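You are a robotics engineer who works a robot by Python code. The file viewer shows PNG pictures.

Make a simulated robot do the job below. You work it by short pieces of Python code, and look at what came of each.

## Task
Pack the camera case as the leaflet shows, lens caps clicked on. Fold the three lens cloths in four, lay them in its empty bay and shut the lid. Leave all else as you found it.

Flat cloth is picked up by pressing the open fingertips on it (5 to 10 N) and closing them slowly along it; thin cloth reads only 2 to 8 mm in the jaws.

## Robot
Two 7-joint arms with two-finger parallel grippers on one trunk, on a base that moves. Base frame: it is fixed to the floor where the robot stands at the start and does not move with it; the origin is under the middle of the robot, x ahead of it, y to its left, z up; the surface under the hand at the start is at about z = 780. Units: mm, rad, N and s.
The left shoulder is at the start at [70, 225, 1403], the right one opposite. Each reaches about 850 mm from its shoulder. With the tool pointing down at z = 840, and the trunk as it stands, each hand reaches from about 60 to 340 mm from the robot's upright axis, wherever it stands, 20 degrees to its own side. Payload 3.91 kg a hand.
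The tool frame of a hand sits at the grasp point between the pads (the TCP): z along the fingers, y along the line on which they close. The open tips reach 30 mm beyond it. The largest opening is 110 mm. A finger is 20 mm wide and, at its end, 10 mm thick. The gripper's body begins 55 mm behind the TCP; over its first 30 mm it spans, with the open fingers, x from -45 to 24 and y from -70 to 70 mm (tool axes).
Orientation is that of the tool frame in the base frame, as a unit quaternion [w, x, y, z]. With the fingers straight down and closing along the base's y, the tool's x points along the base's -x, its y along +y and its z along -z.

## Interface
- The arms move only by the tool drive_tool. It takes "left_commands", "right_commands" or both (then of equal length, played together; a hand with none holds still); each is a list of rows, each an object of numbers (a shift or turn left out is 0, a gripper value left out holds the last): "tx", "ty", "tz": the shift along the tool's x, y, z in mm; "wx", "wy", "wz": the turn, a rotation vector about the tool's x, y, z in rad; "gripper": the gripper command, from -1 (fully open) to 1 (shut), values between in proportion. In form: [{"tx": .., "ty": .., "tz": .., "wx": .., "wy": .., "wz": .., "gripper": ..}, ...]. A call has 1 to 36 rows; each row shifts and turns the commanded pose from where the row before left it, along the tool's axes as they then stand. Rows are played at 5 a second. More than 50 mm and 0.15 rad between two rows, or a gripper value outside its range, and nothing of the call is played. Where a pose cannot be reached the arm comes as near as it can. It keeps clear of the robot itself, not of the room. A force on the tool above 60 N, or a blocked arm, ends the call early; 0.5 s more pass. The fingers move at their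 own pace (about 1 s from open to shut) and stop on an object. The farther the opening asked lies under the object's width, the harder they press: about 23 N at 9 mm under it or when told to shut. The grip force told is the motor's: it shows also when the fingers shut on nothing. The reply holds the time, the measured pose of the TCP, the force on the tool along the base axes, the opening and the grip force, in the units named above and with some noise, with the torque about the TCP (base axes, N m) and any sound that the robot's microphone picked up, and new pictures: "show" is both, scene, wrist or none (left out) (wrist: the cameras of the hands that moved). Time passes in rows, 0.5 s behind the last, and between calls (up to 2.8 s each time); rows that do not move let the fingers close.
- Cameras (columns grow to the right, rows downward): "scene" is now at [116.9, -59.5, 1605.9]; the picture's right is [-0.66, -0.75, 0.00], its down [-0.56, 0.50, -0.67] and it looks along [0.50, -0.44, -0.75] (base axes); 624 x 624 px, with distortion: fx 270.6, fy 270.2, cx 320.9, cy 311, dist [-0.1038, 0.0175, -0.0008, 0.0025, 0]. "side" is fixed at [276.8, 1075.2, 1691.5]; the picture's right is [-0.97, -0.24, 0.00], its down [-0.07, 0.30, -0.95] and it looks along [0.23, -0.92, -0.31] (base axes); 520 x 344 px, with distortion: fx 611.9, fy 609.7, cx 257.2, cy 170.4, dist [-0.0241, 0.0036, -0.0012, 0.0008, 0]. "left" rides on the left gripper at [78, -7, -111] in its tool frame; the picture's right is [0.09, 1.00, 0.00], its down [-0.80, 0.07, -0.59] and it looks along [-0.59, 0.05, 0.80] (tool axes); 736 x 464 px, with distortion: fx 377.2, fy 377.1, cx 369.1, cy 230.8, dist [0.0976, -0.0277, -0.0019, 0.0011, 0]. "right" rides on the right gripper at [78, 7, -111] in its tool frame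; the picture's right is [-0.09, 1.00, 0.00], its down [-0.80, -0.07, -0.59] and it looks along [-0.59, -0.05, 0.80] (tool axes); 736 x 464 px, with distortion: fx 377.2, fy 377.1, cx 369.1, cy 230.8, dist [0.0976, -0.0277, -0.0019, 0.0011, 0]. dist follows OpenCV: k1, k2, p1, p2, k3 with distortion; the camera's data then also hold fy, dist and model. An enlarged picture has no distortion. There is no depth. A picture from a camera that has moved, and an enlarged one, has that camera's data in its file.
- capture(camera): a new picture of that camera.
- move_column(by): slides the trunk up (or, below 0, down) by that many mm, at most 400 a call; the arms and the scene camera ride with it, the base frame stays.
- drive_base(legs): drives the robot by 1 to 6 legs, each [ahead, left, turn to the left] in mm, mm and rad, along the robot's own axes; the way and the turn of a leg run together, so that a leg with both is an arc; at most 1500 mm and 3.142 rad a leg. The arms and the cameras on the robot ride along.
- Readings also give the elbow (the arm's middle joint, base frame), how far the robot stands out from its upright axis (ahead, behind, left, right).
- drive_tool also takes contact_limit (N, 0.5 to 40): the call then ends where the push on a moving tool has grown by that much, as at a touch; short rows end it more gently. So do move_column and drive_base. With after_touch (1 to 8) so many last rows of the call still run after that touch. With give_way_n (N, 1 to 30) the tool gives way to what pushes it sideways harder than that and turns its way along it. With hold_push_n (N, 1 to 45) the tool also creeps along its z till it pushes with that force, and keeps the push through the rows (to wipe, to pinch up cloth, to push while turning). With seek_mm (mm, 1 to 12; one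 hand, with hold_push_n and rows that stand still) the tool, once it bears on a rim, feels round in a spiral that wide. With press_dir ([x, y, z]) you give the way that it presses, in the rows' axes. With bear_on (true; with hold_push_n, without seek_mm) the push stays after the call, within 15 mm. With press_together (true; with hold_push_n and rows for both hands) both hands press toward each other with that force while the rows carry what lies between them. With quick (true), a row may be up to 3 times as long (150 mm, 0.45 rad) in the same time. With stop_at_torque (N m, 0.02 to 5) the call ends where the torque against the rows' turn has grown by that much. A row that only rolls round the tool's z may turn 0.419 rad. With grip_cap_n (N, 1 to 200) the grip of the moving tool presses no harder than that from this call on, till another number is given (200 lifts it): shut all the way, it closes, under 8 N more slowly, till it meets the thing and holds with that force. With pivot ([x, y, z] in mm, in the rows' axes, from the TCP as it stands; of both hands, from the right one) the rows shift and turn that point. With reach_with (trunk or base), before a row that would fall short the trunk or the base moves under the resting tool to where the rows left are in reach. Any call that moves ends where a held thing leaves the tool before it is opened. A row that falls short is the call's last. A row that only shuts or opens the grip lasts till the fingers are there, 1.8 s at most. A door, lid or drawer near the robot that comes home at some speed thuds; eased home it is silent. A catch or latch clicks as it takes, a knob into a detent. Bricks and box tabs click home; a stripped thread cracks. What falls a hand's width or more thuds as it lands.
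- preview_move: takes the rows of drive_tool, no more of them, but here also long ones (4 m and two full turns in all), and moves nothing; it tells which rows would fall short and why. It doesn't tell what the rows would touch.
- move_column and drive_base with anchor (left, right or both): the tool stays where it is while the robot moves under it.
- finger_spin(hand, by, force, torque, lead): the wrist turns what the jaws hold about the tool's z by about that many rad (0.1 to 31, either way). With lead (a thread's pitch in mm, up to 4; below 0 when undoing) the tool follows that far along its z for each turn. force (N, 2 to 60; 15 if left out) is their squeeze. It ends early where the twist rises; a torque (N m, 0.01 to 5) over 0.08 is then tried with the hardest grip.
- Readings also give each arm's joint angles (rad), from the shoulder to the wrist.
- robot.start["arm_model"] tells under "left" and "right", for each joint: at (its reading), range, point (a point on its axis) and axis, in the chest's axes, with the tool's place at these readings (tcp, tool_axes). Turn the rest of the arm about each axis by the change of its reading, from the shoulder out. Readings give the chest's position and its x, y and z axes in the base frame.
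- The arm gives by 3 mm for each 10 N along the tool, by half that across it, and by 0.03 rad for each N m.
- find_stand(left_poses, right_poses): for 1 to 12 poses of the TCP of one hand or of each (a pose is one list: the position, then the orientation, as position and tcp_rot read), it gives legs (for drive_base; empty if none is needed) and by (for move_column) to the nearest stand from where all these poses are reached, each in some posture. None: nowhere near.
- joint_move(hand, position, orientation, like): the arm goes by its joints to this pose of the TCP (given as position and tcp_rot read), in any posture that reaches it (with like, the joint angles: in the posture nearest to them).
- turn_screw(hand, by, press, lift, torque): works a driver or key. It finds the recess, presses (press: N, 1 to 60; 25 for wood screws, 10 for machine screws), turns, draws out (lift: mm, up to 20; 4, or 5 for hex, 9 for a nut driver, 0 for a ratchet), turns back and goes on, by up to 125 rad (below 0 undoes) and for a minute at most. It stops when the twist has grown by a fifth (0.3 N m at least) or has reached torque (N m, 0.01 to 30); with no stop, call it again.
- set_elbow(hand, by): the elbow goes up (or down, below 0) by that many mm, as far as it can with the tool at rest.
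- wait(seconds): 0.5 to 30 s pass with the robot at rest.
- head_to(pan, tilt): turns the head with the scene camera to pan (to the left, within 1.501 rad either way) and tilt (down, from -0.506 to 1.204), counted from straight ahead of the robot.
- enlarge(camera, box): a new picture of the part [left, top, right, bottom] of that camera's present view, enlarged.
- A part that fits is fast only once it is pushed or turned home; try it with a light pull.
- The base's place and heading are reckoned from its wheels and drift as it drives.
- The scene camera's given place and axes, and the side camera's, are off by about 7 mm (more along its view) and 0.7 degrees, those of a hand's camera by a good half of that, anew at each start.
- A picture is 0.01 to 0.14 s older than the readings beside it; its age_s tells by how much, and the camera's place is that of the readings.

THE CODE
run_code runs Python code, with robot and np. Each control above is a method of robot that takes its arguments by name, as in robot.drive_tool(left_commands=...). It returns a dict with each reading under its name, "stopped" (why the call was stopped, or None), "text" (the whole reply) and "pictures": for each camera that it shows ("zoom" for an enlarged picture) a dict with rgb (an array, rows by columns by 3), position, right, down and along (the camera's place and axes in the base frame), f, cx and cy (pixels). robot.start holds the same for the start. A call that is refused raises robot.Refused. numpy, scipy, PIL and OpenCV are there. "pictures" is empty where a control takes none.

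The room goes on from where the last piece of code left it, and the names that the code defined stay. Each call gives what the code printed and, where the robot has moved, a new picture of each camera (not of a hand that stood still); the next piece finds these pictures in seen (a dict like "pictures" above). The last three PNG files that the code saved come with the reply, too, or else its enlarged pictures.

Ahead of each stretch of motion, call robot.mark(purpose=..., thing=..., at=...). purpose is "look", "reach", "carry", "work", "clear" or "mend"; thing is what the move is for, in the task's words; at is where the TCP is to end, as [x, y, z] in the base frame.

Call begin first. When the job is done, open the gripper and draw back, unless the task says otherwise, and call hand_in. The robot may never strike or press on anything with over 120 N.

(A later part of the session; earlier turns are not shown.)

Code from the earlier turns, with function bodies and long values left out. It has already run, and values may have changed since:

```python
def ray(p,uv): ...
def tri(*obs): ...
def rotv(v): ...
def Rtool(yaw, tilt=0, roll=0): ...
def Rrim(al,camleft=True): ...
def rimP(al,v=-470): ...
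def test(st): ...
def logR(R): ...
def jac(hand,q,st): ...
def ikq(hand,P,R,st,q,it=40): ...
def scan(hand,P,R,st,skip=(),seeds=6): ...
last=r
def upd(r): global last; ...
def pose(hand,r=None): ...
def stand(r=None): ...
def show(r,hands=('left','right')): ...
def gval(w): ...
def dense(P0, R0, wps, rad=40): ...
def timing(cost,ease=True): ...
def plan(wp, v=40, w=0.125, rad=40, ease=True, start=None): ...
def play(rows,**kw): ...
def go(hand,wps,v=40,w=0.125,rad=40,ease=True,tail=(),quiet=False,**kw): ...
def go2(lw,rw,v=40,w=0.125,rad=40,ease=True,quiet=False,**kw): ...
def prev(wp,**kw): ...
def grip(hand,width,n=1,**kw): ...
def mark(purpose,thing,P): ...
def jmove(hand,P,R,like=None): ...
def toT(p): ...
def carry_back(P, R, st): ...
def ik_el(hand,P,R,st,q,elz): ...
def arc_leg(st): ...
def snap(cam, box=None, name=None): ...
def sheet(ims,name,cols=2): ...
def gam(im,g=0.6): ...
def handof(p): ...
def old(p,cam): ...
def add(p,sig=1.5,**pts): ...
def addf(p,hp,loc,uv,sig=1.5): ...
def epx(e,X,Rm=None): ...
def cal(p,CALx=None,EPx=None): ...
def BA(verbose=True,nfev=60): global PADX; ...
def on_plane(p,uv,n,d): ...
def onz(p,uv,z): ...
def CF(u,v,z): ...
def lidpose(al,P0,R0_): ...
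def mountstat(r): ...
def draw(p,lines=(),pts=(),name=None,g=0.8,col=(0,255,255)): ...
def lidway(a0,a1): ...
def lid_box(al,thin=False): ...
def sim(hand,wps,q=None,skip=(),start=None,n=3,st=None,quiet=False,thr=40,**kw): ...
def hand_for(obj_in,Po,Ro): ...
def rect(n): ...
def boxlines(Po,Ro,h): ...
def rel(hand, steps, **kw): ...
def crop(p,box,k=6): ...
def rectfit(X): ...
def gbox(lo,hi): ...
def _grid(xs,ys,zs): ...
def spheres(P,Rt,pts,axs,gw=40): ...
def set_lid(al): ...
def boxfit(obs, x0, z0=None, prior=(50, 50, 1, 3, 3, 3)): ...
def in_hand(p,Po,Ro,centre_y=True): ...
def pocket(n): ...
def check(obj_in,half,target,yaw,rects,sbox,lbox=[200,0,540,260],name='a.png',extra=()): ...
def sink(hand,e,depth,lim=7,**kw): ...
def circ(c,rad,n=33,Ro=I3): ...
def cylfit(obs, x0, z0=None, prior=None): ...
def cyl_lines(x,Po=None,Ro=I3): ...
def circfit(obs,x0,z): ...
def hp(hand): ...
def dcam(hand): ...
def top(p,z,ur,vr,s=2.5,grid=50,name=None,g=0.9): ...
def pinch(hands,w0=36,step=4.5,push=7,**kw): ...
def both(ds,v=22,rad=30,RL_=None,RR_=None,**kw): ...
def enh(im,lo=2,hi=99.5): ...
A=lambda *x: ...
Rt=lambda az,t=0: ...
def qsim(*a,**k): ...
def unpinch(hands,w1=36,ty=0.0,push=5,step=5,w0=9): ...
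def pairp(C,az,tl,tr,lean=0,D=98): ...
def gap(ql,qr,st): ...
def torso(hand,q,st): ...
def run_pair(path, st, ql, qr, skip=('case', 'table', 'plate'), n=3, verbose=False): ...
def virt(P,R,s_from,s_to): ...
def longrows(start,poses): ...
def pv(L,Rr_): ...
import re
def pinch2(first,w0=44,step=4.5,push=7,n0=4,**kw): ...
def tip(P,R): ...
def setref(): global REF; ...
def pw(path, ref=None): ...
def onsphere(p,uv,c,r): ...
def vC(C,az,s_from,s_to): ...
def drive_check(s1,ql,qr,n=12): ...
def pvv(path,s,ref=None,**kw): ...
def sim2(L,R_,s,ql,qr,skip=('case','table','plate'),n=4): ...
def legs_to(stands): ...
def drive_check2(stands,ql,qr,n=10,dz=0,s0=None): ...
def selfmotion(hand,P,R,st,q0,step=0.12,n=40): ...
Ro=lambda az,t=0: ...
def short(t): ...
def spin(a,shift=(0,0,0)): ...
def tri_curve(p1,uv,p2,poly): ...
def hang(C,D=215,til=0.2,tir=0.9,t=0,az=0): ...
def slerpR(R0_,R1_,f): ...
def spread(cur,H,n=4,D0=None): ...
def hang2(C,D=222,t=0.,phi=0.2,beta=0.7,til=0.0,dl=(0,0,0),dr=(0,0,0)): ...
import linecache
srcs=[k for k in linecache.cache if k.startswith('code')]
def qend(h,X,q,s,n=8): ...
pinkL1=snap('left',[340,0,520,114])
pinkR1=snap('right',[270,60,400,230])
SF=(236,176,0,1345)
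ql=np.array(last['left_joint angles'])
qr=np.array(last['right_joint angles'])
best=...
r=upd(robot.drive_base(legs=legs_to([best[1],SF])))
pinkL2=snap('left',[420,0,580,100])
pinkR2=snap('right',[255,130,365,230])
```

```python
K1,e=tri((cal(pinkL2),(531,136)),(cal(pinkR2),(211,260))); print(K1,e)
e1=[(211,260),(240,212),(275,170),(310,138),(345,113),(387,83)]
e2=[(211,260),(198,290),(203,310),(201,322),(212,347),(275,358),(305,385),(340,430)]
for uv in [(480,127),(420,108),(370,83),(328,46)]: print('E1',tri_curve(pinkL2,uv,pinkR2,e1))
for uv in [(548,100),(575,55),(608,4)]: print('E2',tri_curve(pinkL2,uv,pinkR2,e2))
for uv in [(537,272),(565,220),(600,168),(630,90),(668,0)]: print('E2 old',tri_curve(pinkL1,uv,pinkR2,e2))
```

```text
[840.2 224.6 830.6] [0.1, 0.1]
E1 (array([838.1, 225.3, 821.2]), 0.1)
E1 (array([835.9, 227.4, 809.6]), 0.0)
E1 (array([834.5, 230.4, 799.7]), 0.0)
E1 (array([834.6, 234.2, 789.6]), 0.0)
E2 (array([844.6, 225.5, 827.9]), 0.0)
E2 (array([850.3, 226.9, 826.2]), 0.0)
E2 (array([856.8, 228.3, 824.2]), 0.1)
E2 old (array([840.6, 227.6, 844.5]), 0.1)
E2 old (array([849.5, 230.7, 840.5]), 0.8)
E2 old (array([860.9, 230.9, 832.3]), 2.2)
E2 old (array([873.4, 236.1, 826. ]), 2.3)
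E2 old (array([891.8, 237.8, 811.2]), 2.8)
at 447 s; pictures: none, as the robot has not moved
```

```python
st=stand(); ql=np.array(last['left_joint angles']); qr=np.array(last['right_joint angles'])
RK=Rtool(0.22,0.52); RK=rotv(RK[:,0]*0.0)@RK
zK=A(0.47,0.2,-0.86); zK/=np.linalg.norm(zK); yK=A(-0.17,0.975,0.13); yK-=zK*(yK@zK); yK/=np.linalg.norm(yK); RK=np.c_[np.cross(yK,zK),yK,zK]; print(RK.round(2))
TK=K1+15*zK; PK=TK-30*zK
RLk=Rtool(-0.95,1.05)
lw=[(A(690,340,955),slerpR(pose('left')[1],RLk,0.45)),(A(630,345,935),RLk)]
rw=[(A(720,195,935),slerpR(pose('right')[1],RK,0.6),22),(PK-40*zK,RK)]
prev({'left':lw,'right':rw},v=30,w=0.135)
print(sim2(lw,rw+[(PK,RK)],st,ql,qr,skip=('plate',)))
L2=[x[:2] for x in lw]; R2=[x[:2] for x in rw]+[(PK,RK)]
for yaw,t in [(0.35,1.1),(0.8,1.1),(1.2,1.1),(0.6,0.9),(1.0,0.9),(0.0,1.1)]:
    Rh=Rtool(yaw,t); Th=A(745,175,1150)
    H=[(PK+A(-10,10,70),RK),(A(790,200,1060),slerpR(RK,Rh,0.8)),(Th-30*Rh[:,2],Rh)]
    print(yaw,t,short(pv(L2+[L2[-1]]*4,R2+H)),sim2([],R2+H,st,ql,qr,skip=('plate',)))
```

```text
[[-0.87 -0.17  0.47]
 [-0.09  0.98  0.2 ]
 [-0.49  0.13 -0.86]]
14 rows: every row is in reach
{'jm': 0.34, 'err': 0, 'lelv': 593, 'lq4': 1.99, 'relv': -97, 'rq4': 0.94}
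0.35 1.1 every row is in reach {'jm': 0.24, 'err': 0, 'lq4': 1.72, 'relv': -219, 'rq4': 2.28}
0.8 1.1 every row is in reach {'jm': 0.32, 'err': 0, 'lq4': 1.72, 'relv': -240, 'rq4': 2.19}
1.2 1.1 every row is in reach {'jm': 0.34, 'err': 0, 'lq4': 1.72, 'relv': -224, 'rq4': 1.95}
0.6 0.9 every row is in reach {'jm': 0.0, 'err': 0, 'lq4': 1.72, 'relv': -140, 'rq4': 2.12}
1.0 0.9 every row is in reach {'jm': 0.09, 'err': 0, 'lq4': 1.72, 'relv': -181, 'rq4': 2.0}
0.0 1.1 every row is in reach {'jm': 0.34, 'err': 0, 'lq4': 1.72, 'relv': -183, 'rq4': 2.18}
at 447 s; pictures: scene, side
```

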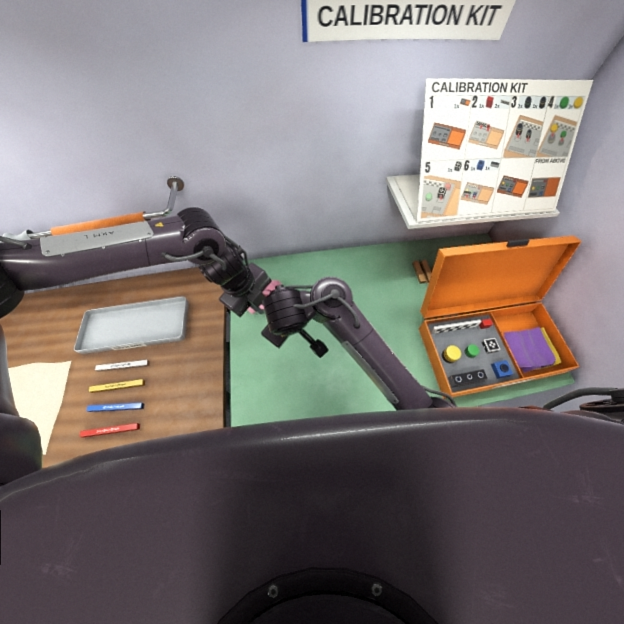

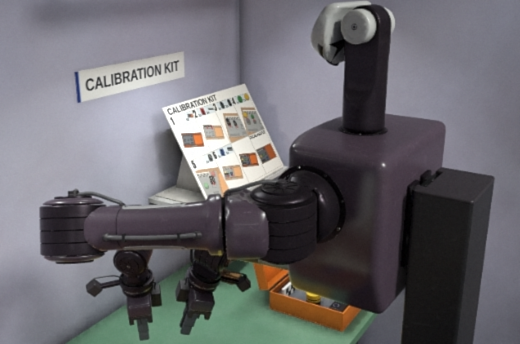

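```python
mark('reach','pink lens cloth',PK)
r=go2(lw,rw,v=30,w=0.135)
zb=snap('right',[280,60,460,220]); za=snap('left'); zs=snap('scene',[238,258,298,318])
sheet([gam(zb['rgb'],1.0),gam(zs['rgb'],0.9)],'a.png')
```

```text
t=450.1 stop=None
 left: P=[629.1 343.7 935. ] z=[ 0.508 -0.704 -0.496] y=[ 0.811  0.585 -0.001] F=[-4.7  3.9 -2.1] w=10.1 gf=0.0 q=[ 0.83  1.32 -1.87  2.01  0.25  0.09  0.87] el=[ 382.  690. 1278.]
 right: P=[814.5 212.4 878.2] z=[ 0.47   0.202 -0.859] y=[-0.173  0.976  0.135] F=[-1.6  0.3 -0.7] w=22.0 gf=0.0 q=[ 0.55  0.13 -0.87  1.21 -0.44 -0.93  1.16] el=[ 468.  -69. 1097.]
 stand=[ 235.02  181.23   -0.02 1345.2 ] left joints allow a turn about the tool's z of: [4.014, -2.094] right joints allow a turn about the tool's z of: [1.396, -5.934]
at 450 s; pictures: scene, right, left, side, a.png
```

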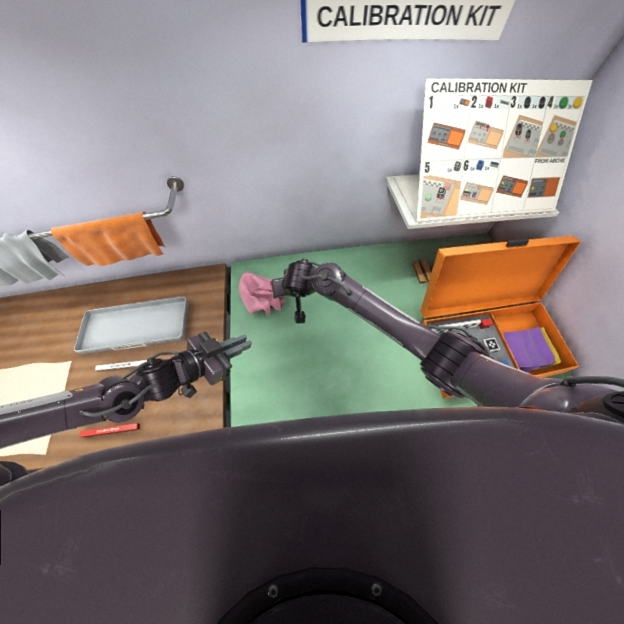

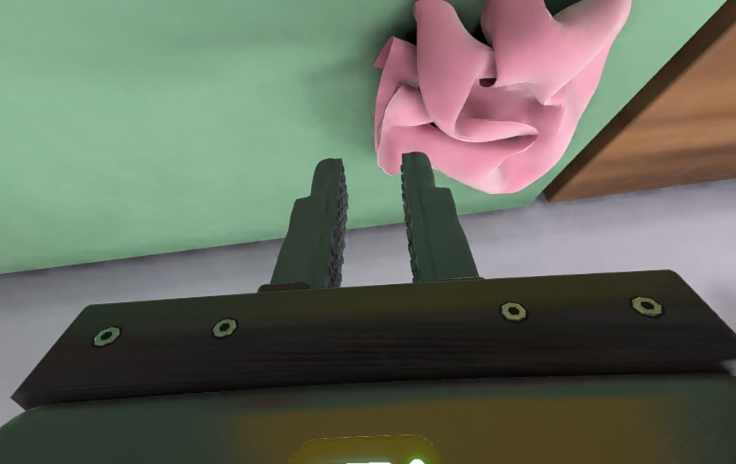

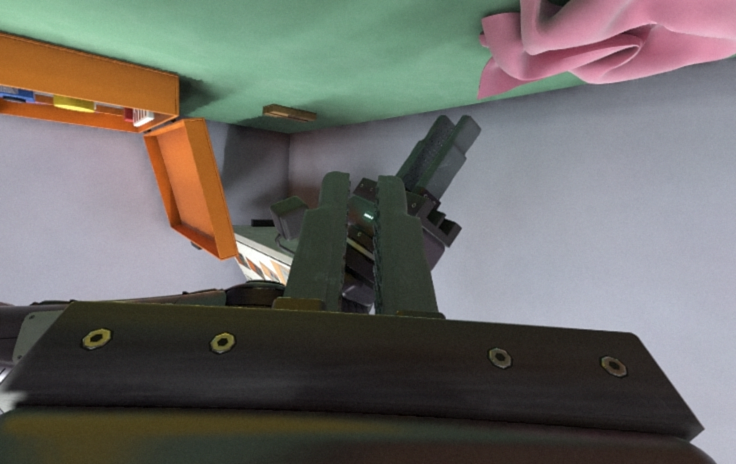

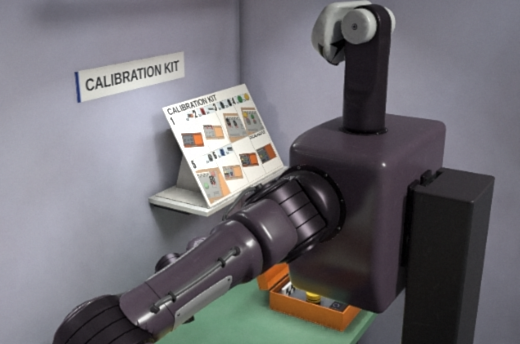

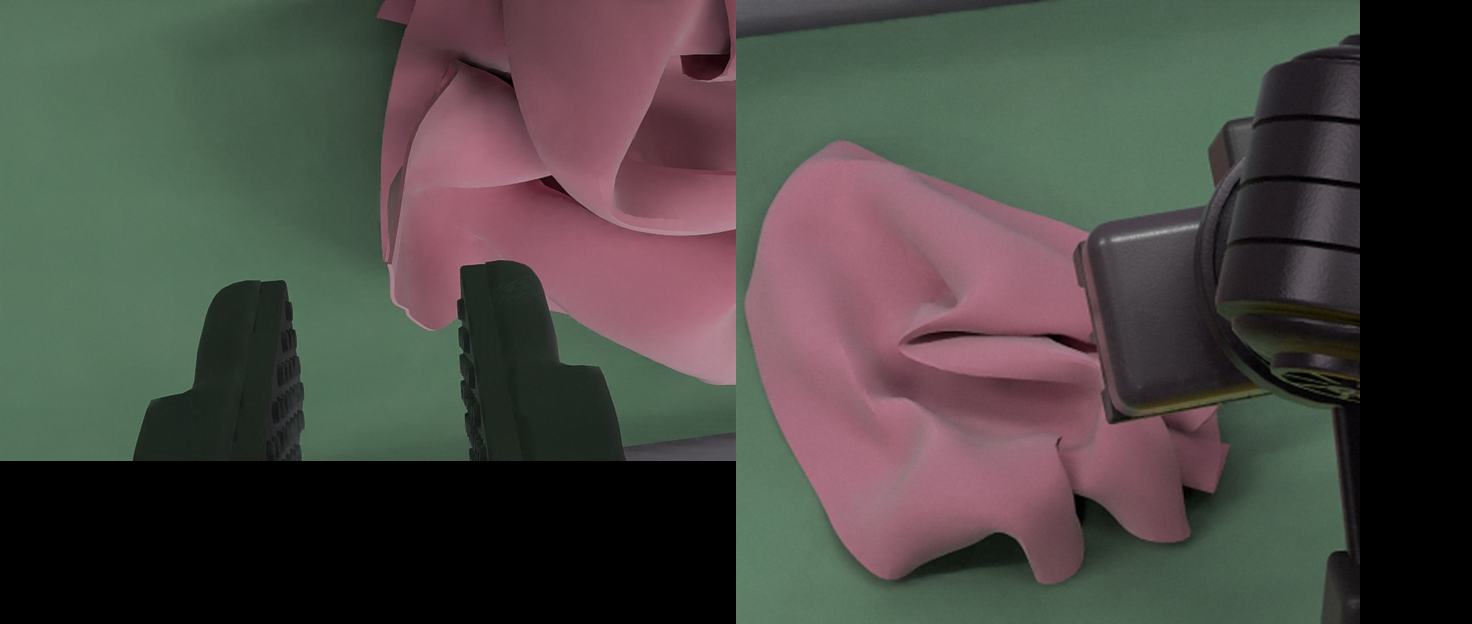

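```python
zb=snap('right',[345,60,455,200]); za=snap('left',[450,10,570,110])
sheet([gam(zb['rgb'],1.1),gam(za['rgb'],0.9)],'a.png')
```

```text
at 450 s; pictures: a.png
```

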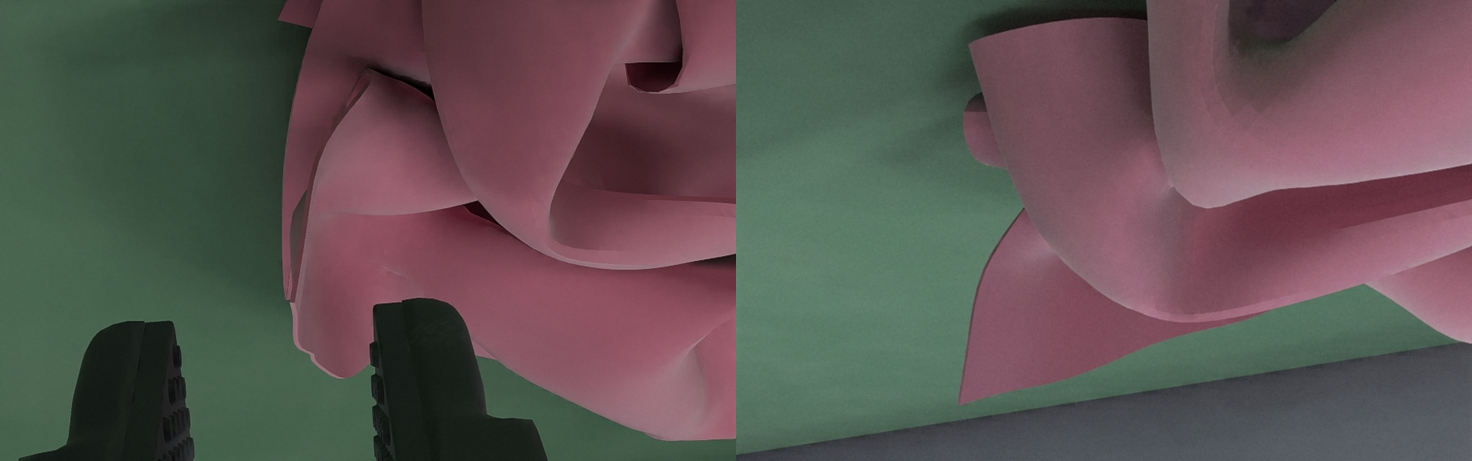

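```python
P_,R_=pose('right'); Tp=tip(P_,R_)
f=lambda X:(R_.T@(X-Tp)).round(1)
K1,e=tri((cal(zb),(291,301)),(cal(za),(959-736,404))); print('K1',K1,e,f(K1))
inner=[(291,301),(303,235),(312,190),(325,150),(345,112),(365,75)]
outer=[(291,301),(283,230),(283,170),(293,100),(310,30)]
for uv in [(970-736,335),(980-736,280),(998-736,240),(1025-736,208)]:
    X,e=tri_curve(za,uv,zb,inner); X2,e2=tri_curve(za,uv,zb,outer); print('E1 inner',X,e,f(X),' outer',X2,e2)
e2c=[(291,301),(294,340),(312,355),(330,376),(345,378),(372,362),(480,355),(560,390)]
for uv in [(1010-736,390),(1080-736,374),(1150-736,342)]:
    X,e=tri_curve(za,uv,zb,e2c); print('E2',X,e,f(X))
print('K2',tri((cal(zb),(278,20)),(cal(za),(965-736,112))),tri((cal(zb),(278,20)),(cal(za),(975-736,160))))
for uv in [(283,230),(283,170),(310,30),(365,75),(278,20)]: print(uv,onz(cal(zb),uv,783).round())
print('fold crest',tri((cal(zb),(545,255)),(cal(za),(1185-736,320))))
```

```text
K1 [839.3 224.3 831.5] [0.7, 0.7] [ 0.6  1.  24.2]
E1 inner [836.8 227.7 820.4] 0.0 [ 7.9  3.3 33.2]  outer [839.9 225.3 819.4] 0.0
E1 inner [833.2 231.4 811.9] 0.0 [14.9  6.3 39.6]  outer [839.1 226.9 809.7] 0.0
E1 inner [832.3 235.2 805.7] 0.0 [18.4  9.4 45.3]  outer [840.7 228.9 802.4] 0.0
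E1 inner [835.3 238.2 800. ] 0.0 [18.4 11.  52.2]  outer [845.1 230.9 795.9] 0.0
E2 [852.  226.7 827.2] 0.1 [-8.5  0.6 34.3]
E2 [866.3 232.2 822. ] 0.1 [-18.8   2.7  46.6]
E2 [881.8 236.9 813.3] 0.1 [-28.3   3.5  62.3]
K2 (array([830.4, 228.7, 784.4]), [2.7, 2.7]) (array([829.8, 229.2, 790.2]), [1.1, 1.1])
(283, 230) [888. 235. 783.]
(283, 170) [872. 233. 783.]
(310, 30) [842. 234. 783.]
(365, 75) [851. 244. 783.]
(278, 20) [840. 229. 783.]
fold crest (array([846.6, 265.7, 821.6]), [0.2, 0.2])
at 450 s; pictures: none, as the robot has not moved
```

```python
Pg=P_+R_@A(0,2,40.5)
mark('reach','pink lens cloth',Pg)
r=go('right',[(P_+R_@A(0,2,18),R_),(Pg,R_)],v=12,tail=[dict(gripper=1.0),{}])
zb=snap('right',[300,100,450,220]); za=snap('left',[450,10,570,110])
sheet([gam(zb['rgb'],1.0),gam(za['rgb'],0.9)],'a.png')
```

```text
t=452.3 stop=None
 right: P=[833.6 222.4 843.4] z=[ 0.469  0.2   -0.86 ] y=[-0.173  0.976  0.133] F=[ 0.6 -0.9  1.1] w=1.8 gf=23.1 q=[ 0.61  0.04 -0.92  0.98 -0.36 -0.81  1.1 ] el=[ 483.  -44. 1106.]
 stand=[ 235.02  181.23   -0.02 1345.2 ] right joints allow a turn about the tool's z of: [1.047, -5.76]
at 452 s; pictures: scene, right, side, a.png
```

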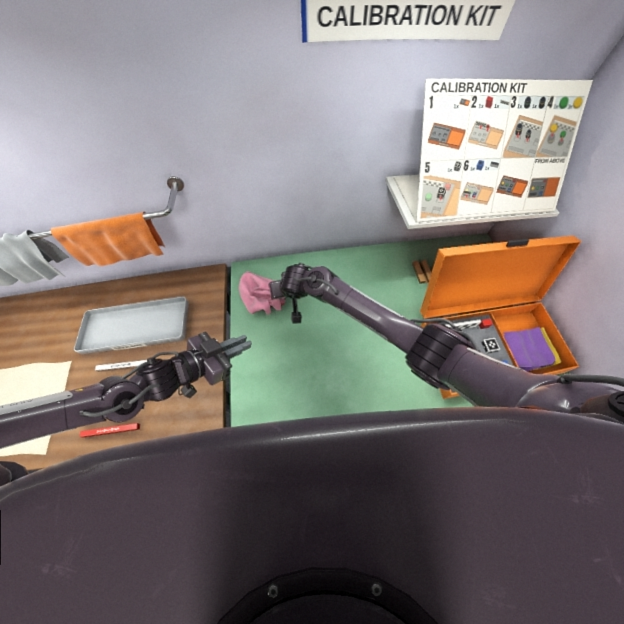

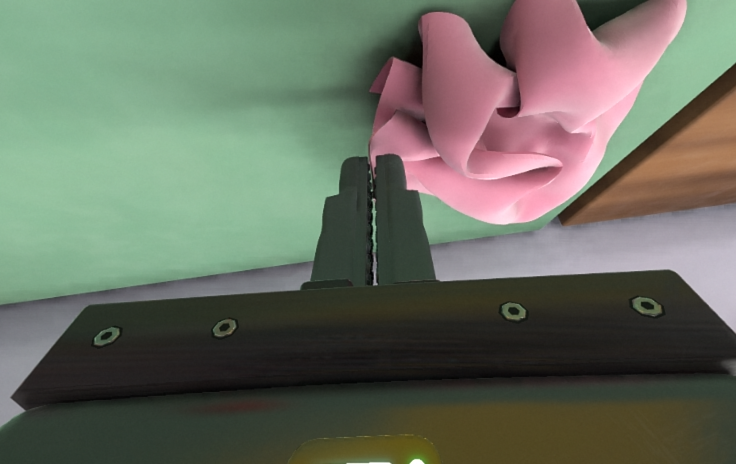

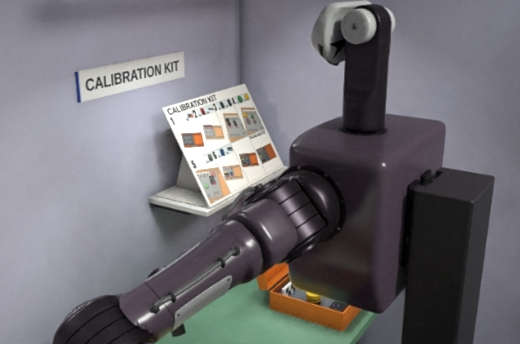

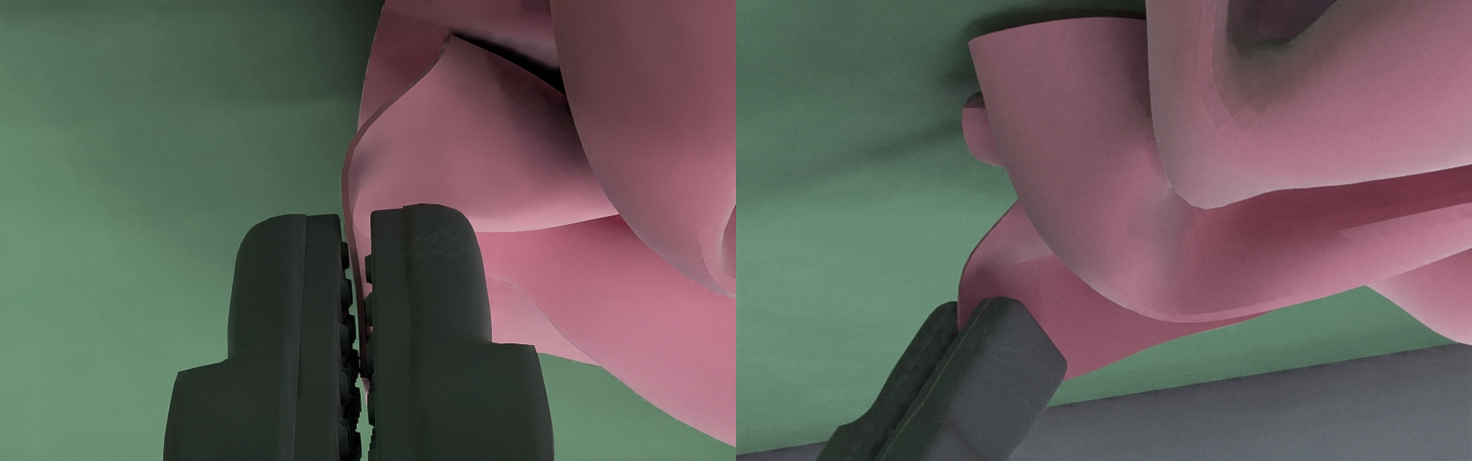

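```python
P_,R_=pose('right'); Rh=Rtool(0.95,1.05); Th=A(748,178,1150)
rw=[(P_+A(-5,8,75),R_),(A(790,200,1060),slerpR(R_,Rh,0.75)),(Th-30*Rh[:,2],Rh)]
prev({'right':rw},v=26); print(sim2([],rw,stand(),np.array(last['left_joint angles']),np.array(last['right_joint angles']),skip=('table','plate')))
mark('work','pink lens cloth',rw[-1][0])
r=go('right',rw,v=26,w=0.1)
z1=snap('left',[270,40,500,310]); z3=snap('scene',[240,225,350,335]); z4=snap('side',[110,200,230,340])
sheet([gam(z1['rgb'],0.8),gam(z3['rgb'],0.8),gam(z4['rgb'],0.8)],'a.png')
```

```text
15 rows: every row is in reach
{'jm': 0.4, 'err': 0, 'lq4': 2.01, 'relv': -207, 'rq4': 2.08}
t=456.0 stop=None
 right: P=[ 731.7  156.  1164.6] z=[ 0.506  0.705 -0.497] y=[-0.813  0.582 -0.001] F=[-0.7  2.4 -0.4] w=1.8 gf=23.5 q=[ 0.52  0.62 -0.47  2.11 -1.06 -0.44  1.2 ] el=[ 437. -214. 1137.]
 stand=[ 235.02  181.23   -0.02 1344.3 ] right joints allow a turn about the tool's z of: [1.92, -4.363]
at 457 s; pictures: scene, right, side, a.png
```

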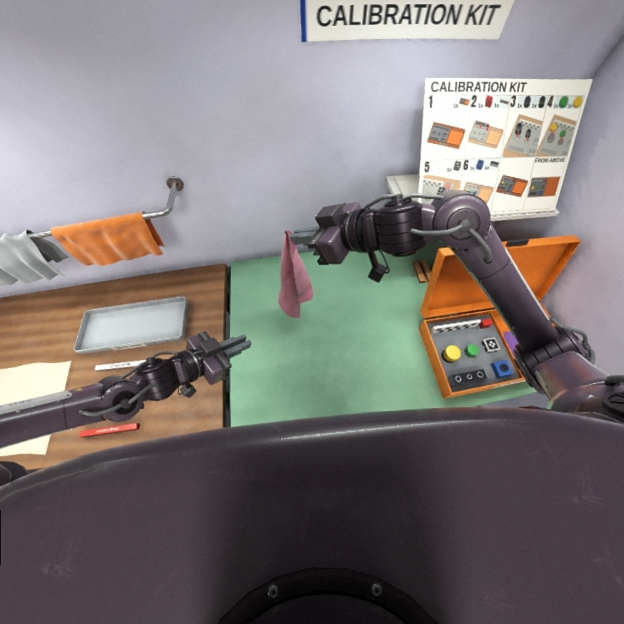

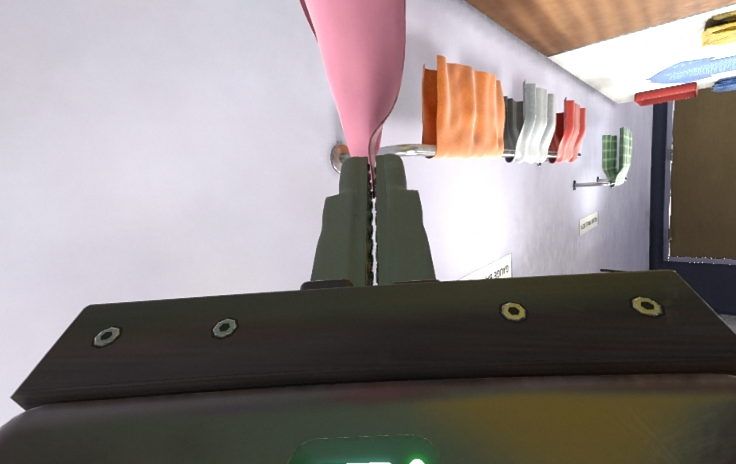

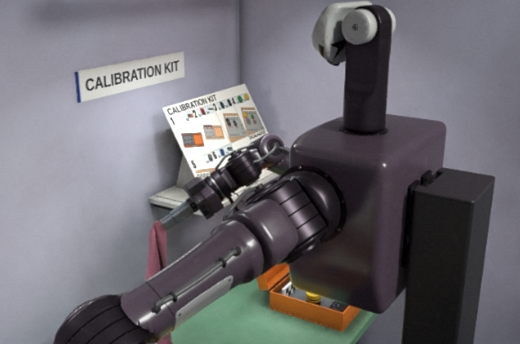

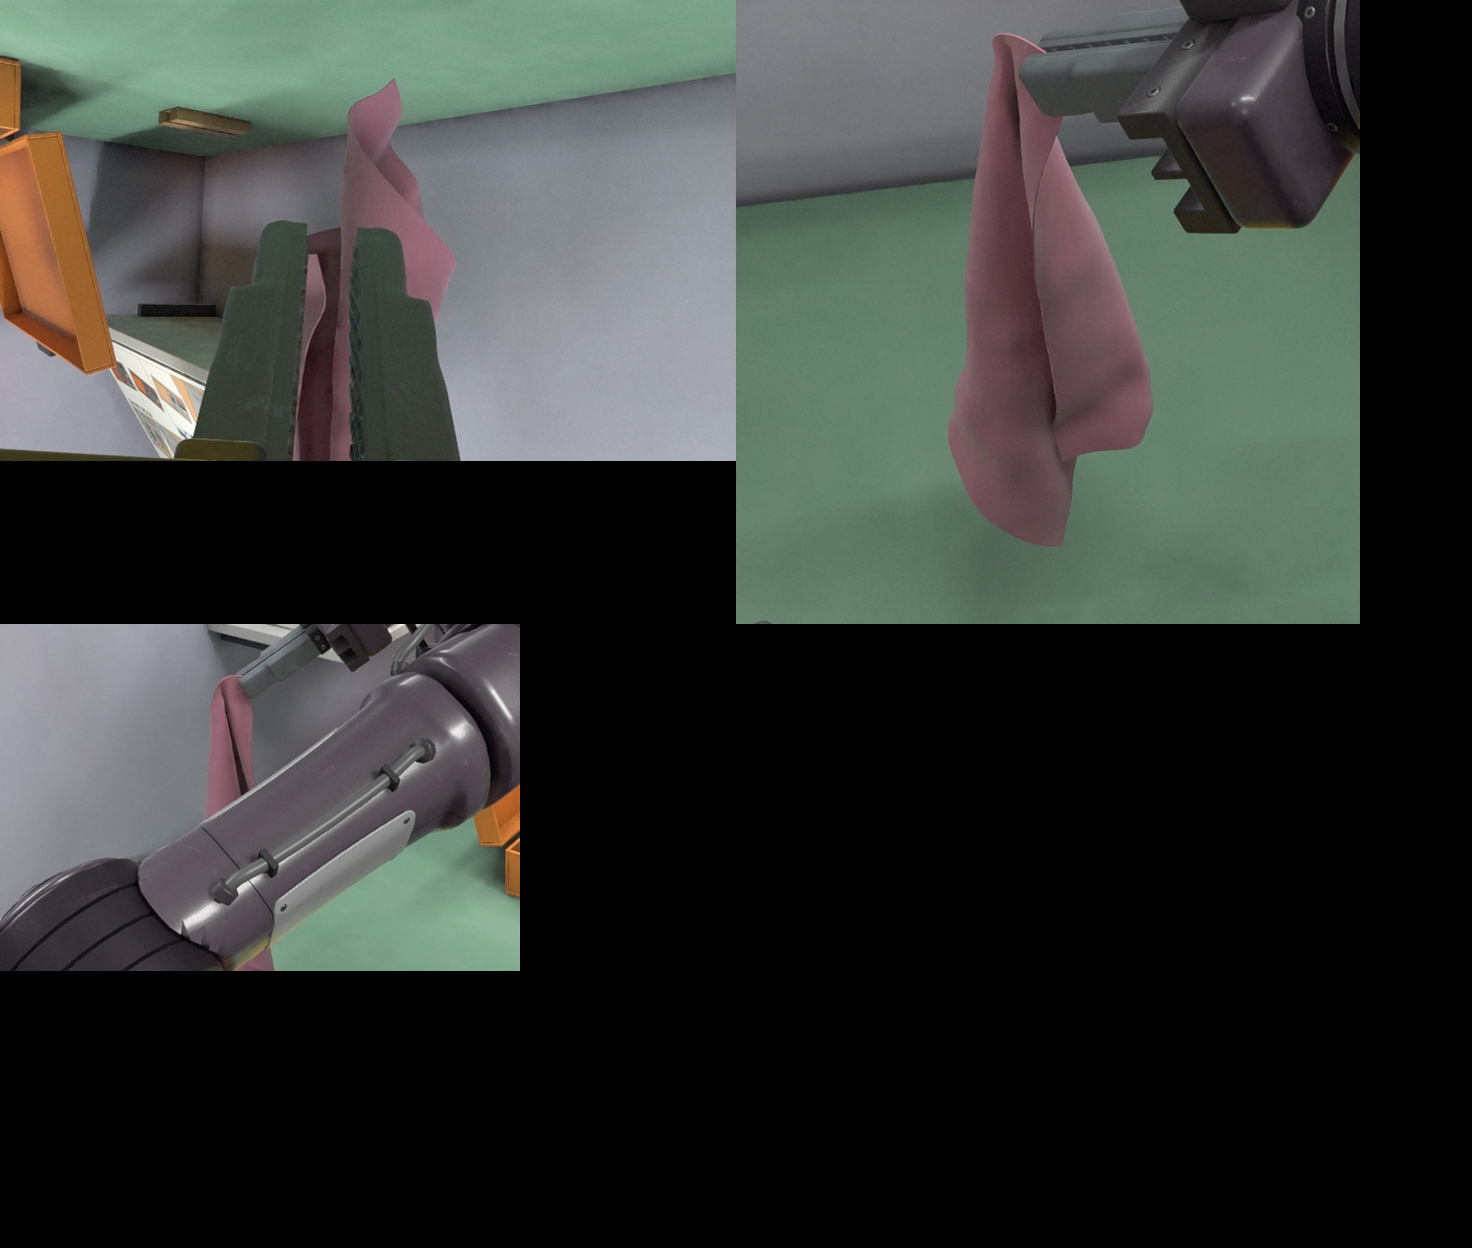

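```python
z1=snap('left',[315,140,445,260]); z3=snap('scene',[275,268,325,322]); z5=snap('scene',[272,222,322,272]); z6=snap('right',[270,0,450,200])
sheet([gam(z1['rgb'],0.7),gam(z3['rgb'],0.8),gam(z6['rgb'],1.0),gam(z5['rgb'],0.8)],'a.png')
```

```text
at 461 s; pictures: a.png
```

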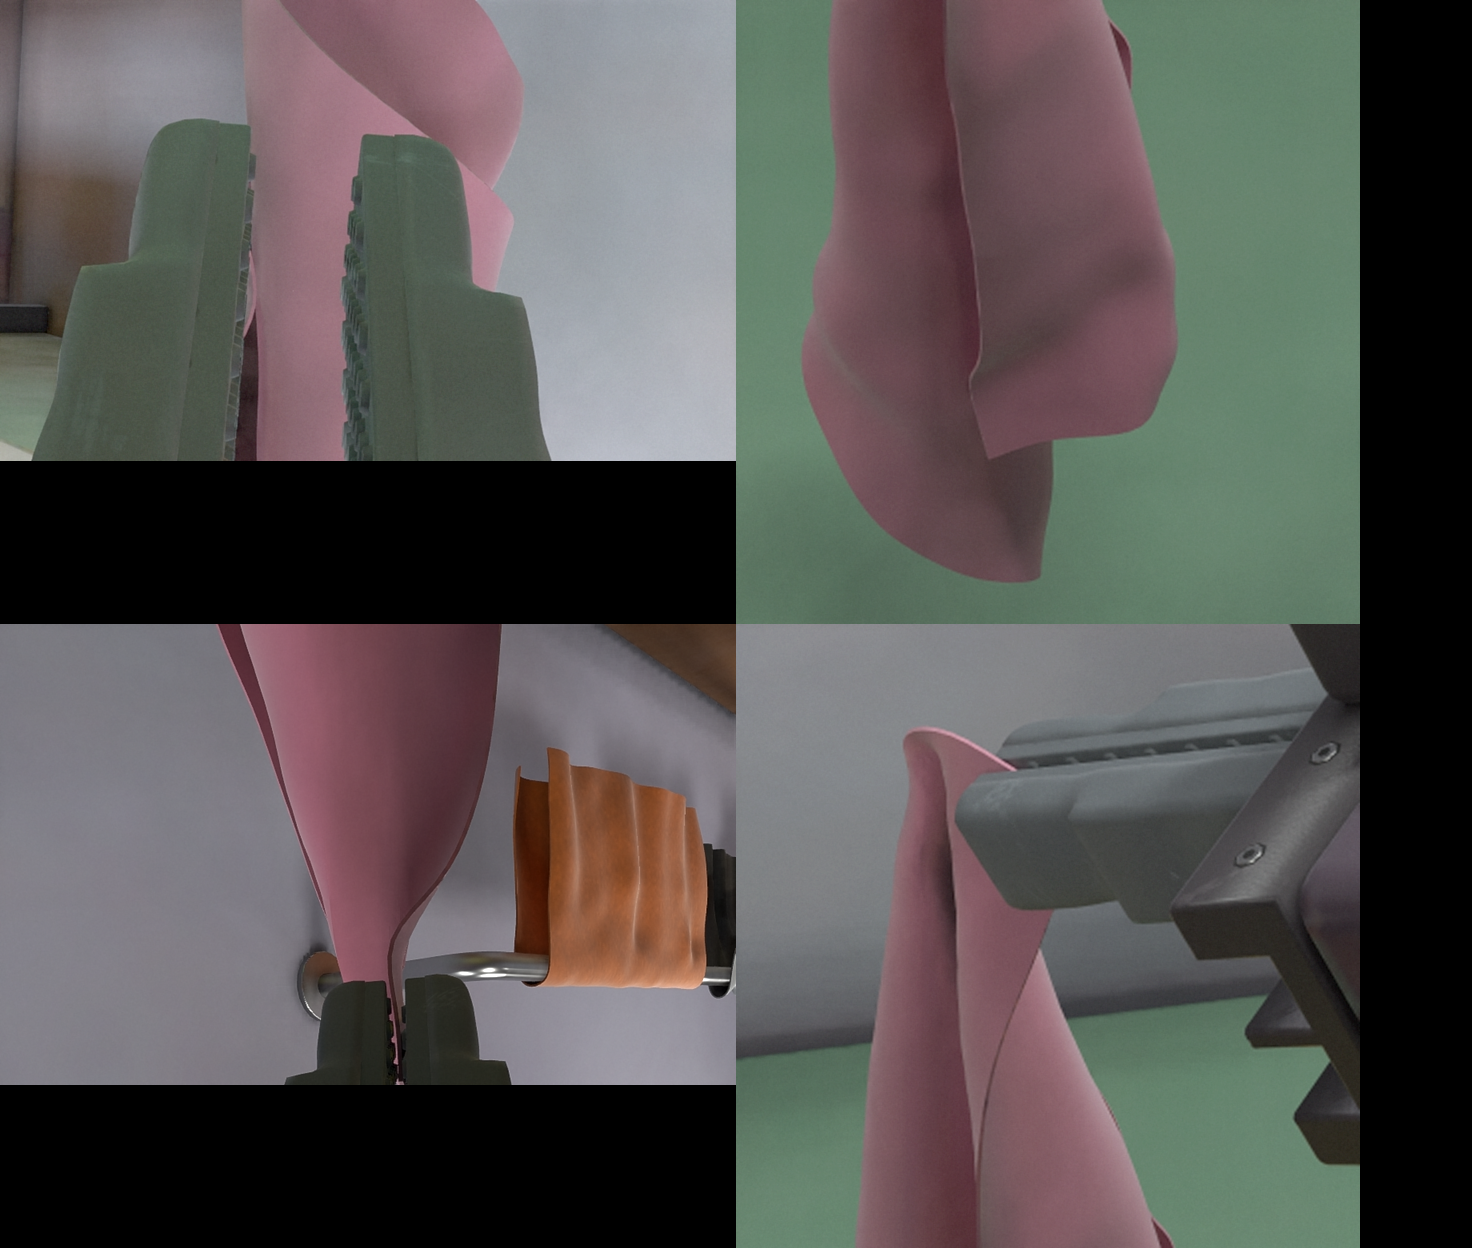

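```python
r=upd(robot.wait(seconds=2))
z1=snap('left',[290,70,470,310]); z3=snap('scene',[275,268,325,322]); z1b=snap('left',[290,70,470,310]); z3b=snap('scene',[275,268,325,322])
sheet([gam(z1['rgb'],0.7),gam(z3['rgb'],0.8),gam(z1b['rgb'],0.7),gam(z3b['rgb'],0.8)],'a.png')
```

```text
at 463 s; pictures: scene, side, a.png
```

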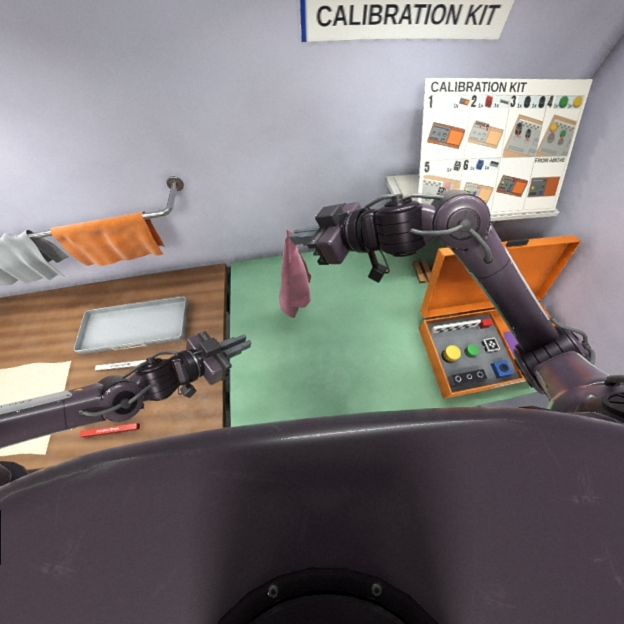

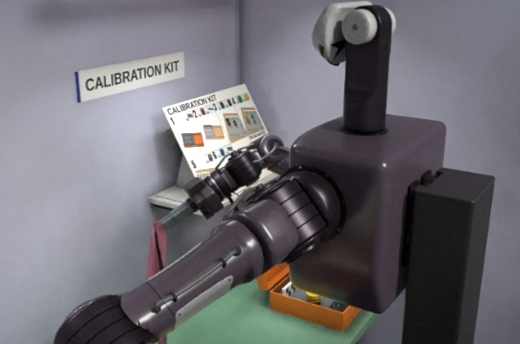

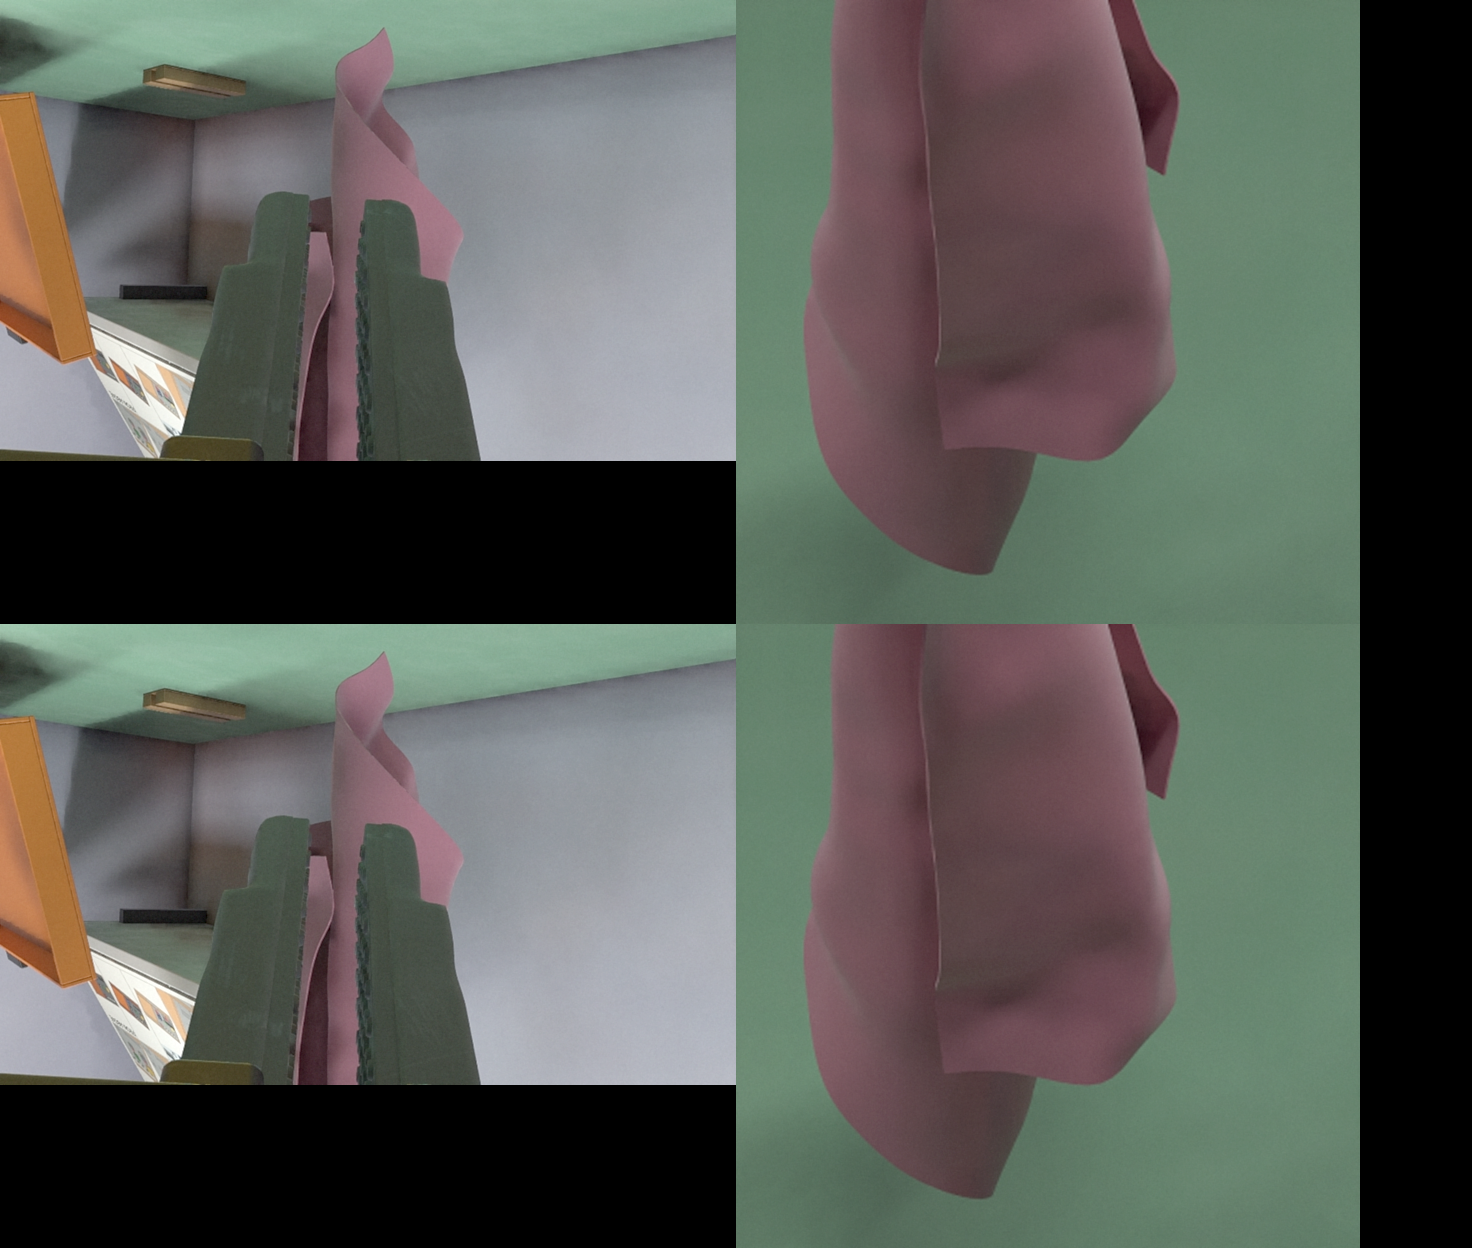

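```python
Tr=tip(*pose('right')); print(Tr.round(1))
N,e=tri((cal(z1),(326,232)),(cal(z3),(209,449))); print('N+',N,e,np.linalg.norm(N-Tr))
edge=[(326,232),(330,260),(334,285),(328,305),(315,330),(306,365),(302,410),(298,460)]
for uv in [(205,410),(201,368),(204,330),(200,240),(190,130),(186,50)]: print(tri_curve(z3,uv,z1,edge))
print('bottom',tri((cal(z1),(385,28)),(cal(z3),(256,573))))
for uv in [(365,461),(439,385),(429,175),(70,320)]: print(uv,[x.round() for x in onsphere(z3,uv,Tr,235)] if 0 else '', onz(cal(z3),uv,915).round())
z1c=snap('left',[290,70,470,310]); z3c=snap('scene',[275,268,325,322])
print(np.abs(z3c['rgb'].astype(int)-z3['rgb']).max(2).__gt__(30).sum())
sheet([gam(z1c['rgb'],0.7),gam(z3c['rgb'],0.8)],'a.png')
```

```text
[ 746.9  177.4 1149.7]
N+ [727.7 207.4 921. ] [0.2, 0.2] 231.4755645718182
(array([731.3, 206.8, 932.2]), 0.1)
(array([734.3, 206.1, 945.1]), 0.0)
(array([726.8, 203.1, 971.7]), 0.1)
(array([ 726.9,  200.4, 1005.2]), 0.1)
(array([ 735.4,  196. , 1024.7]), 5.3)
(array([ 744.8,  191.2, 1031.1]), 11.2)
bottom (array([746.5, 205.6, 833.8]), [5.0, 5.0])
(365, 461)  [724. 179. 915.]
(439, 385)  [742. 160. 915.]
(429, 175)  [802. 156. 915.]
(70, 320)  [772. 245. 915.]
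0
at 463 s; pictures: a.png
```

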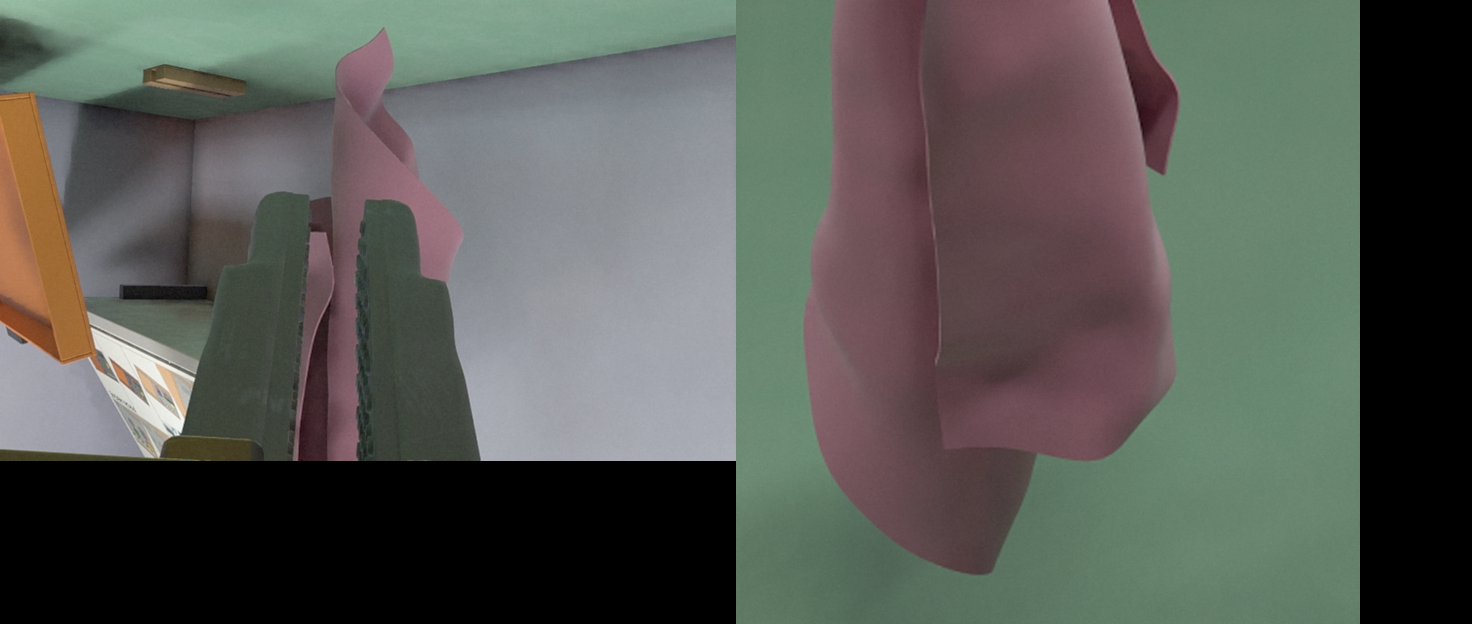

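```python
cs=[(76,290),(69,330),(73,400),(92,465),(125,510),(170,548),(215,569),(245,574),(258,570),(275,525),(298,455)]
for uv in [(463,238),(440,200),(400,158),(365,120),(345,97),(337,75),(345,57),(365,42),(385,28)]:
    print(uv,tri_curve(z1,uv,z3,cs))
z7=snap('left',[335,150,405,260]); z8=snap('side',[130,280,210,344]); sheet([gam(z7['rgb'],0.7),gam(z8['rgb'],0.7)],'a.png')
print(cal(z1)['position'].round(), ray(cal(z1),(326,232))[1].round(3))
```

```text
(463, 238) (array([777.3, 235.9, 919.1]), 0.8)
(440, 200) (array([759.6, 239.2, 905.1]), 0.0)
(400, 158) (array([740.6, 234.8, 890.7]), 0.1)
(365, 120) (array([730.7, 223.9, 877. ]), 0.0)
(345, 97) (array([742.7, 194.2, 863.8]), 0.0)
(337, 75) (array([733.4, 199.9, 857. ]), 0.0)
(345, 57) (array([732.6, 205.5, 850.6]), 0.1)
(365, 42) (array([748.1, 198.2, 840.5]), 0.1)
(385, 28) (array([761. , 195.2, 831.6]), 0.0)
[550. 449. 918.] [ 0.593 -0.805  0.011]
at 463 s; pictures: a.png
```

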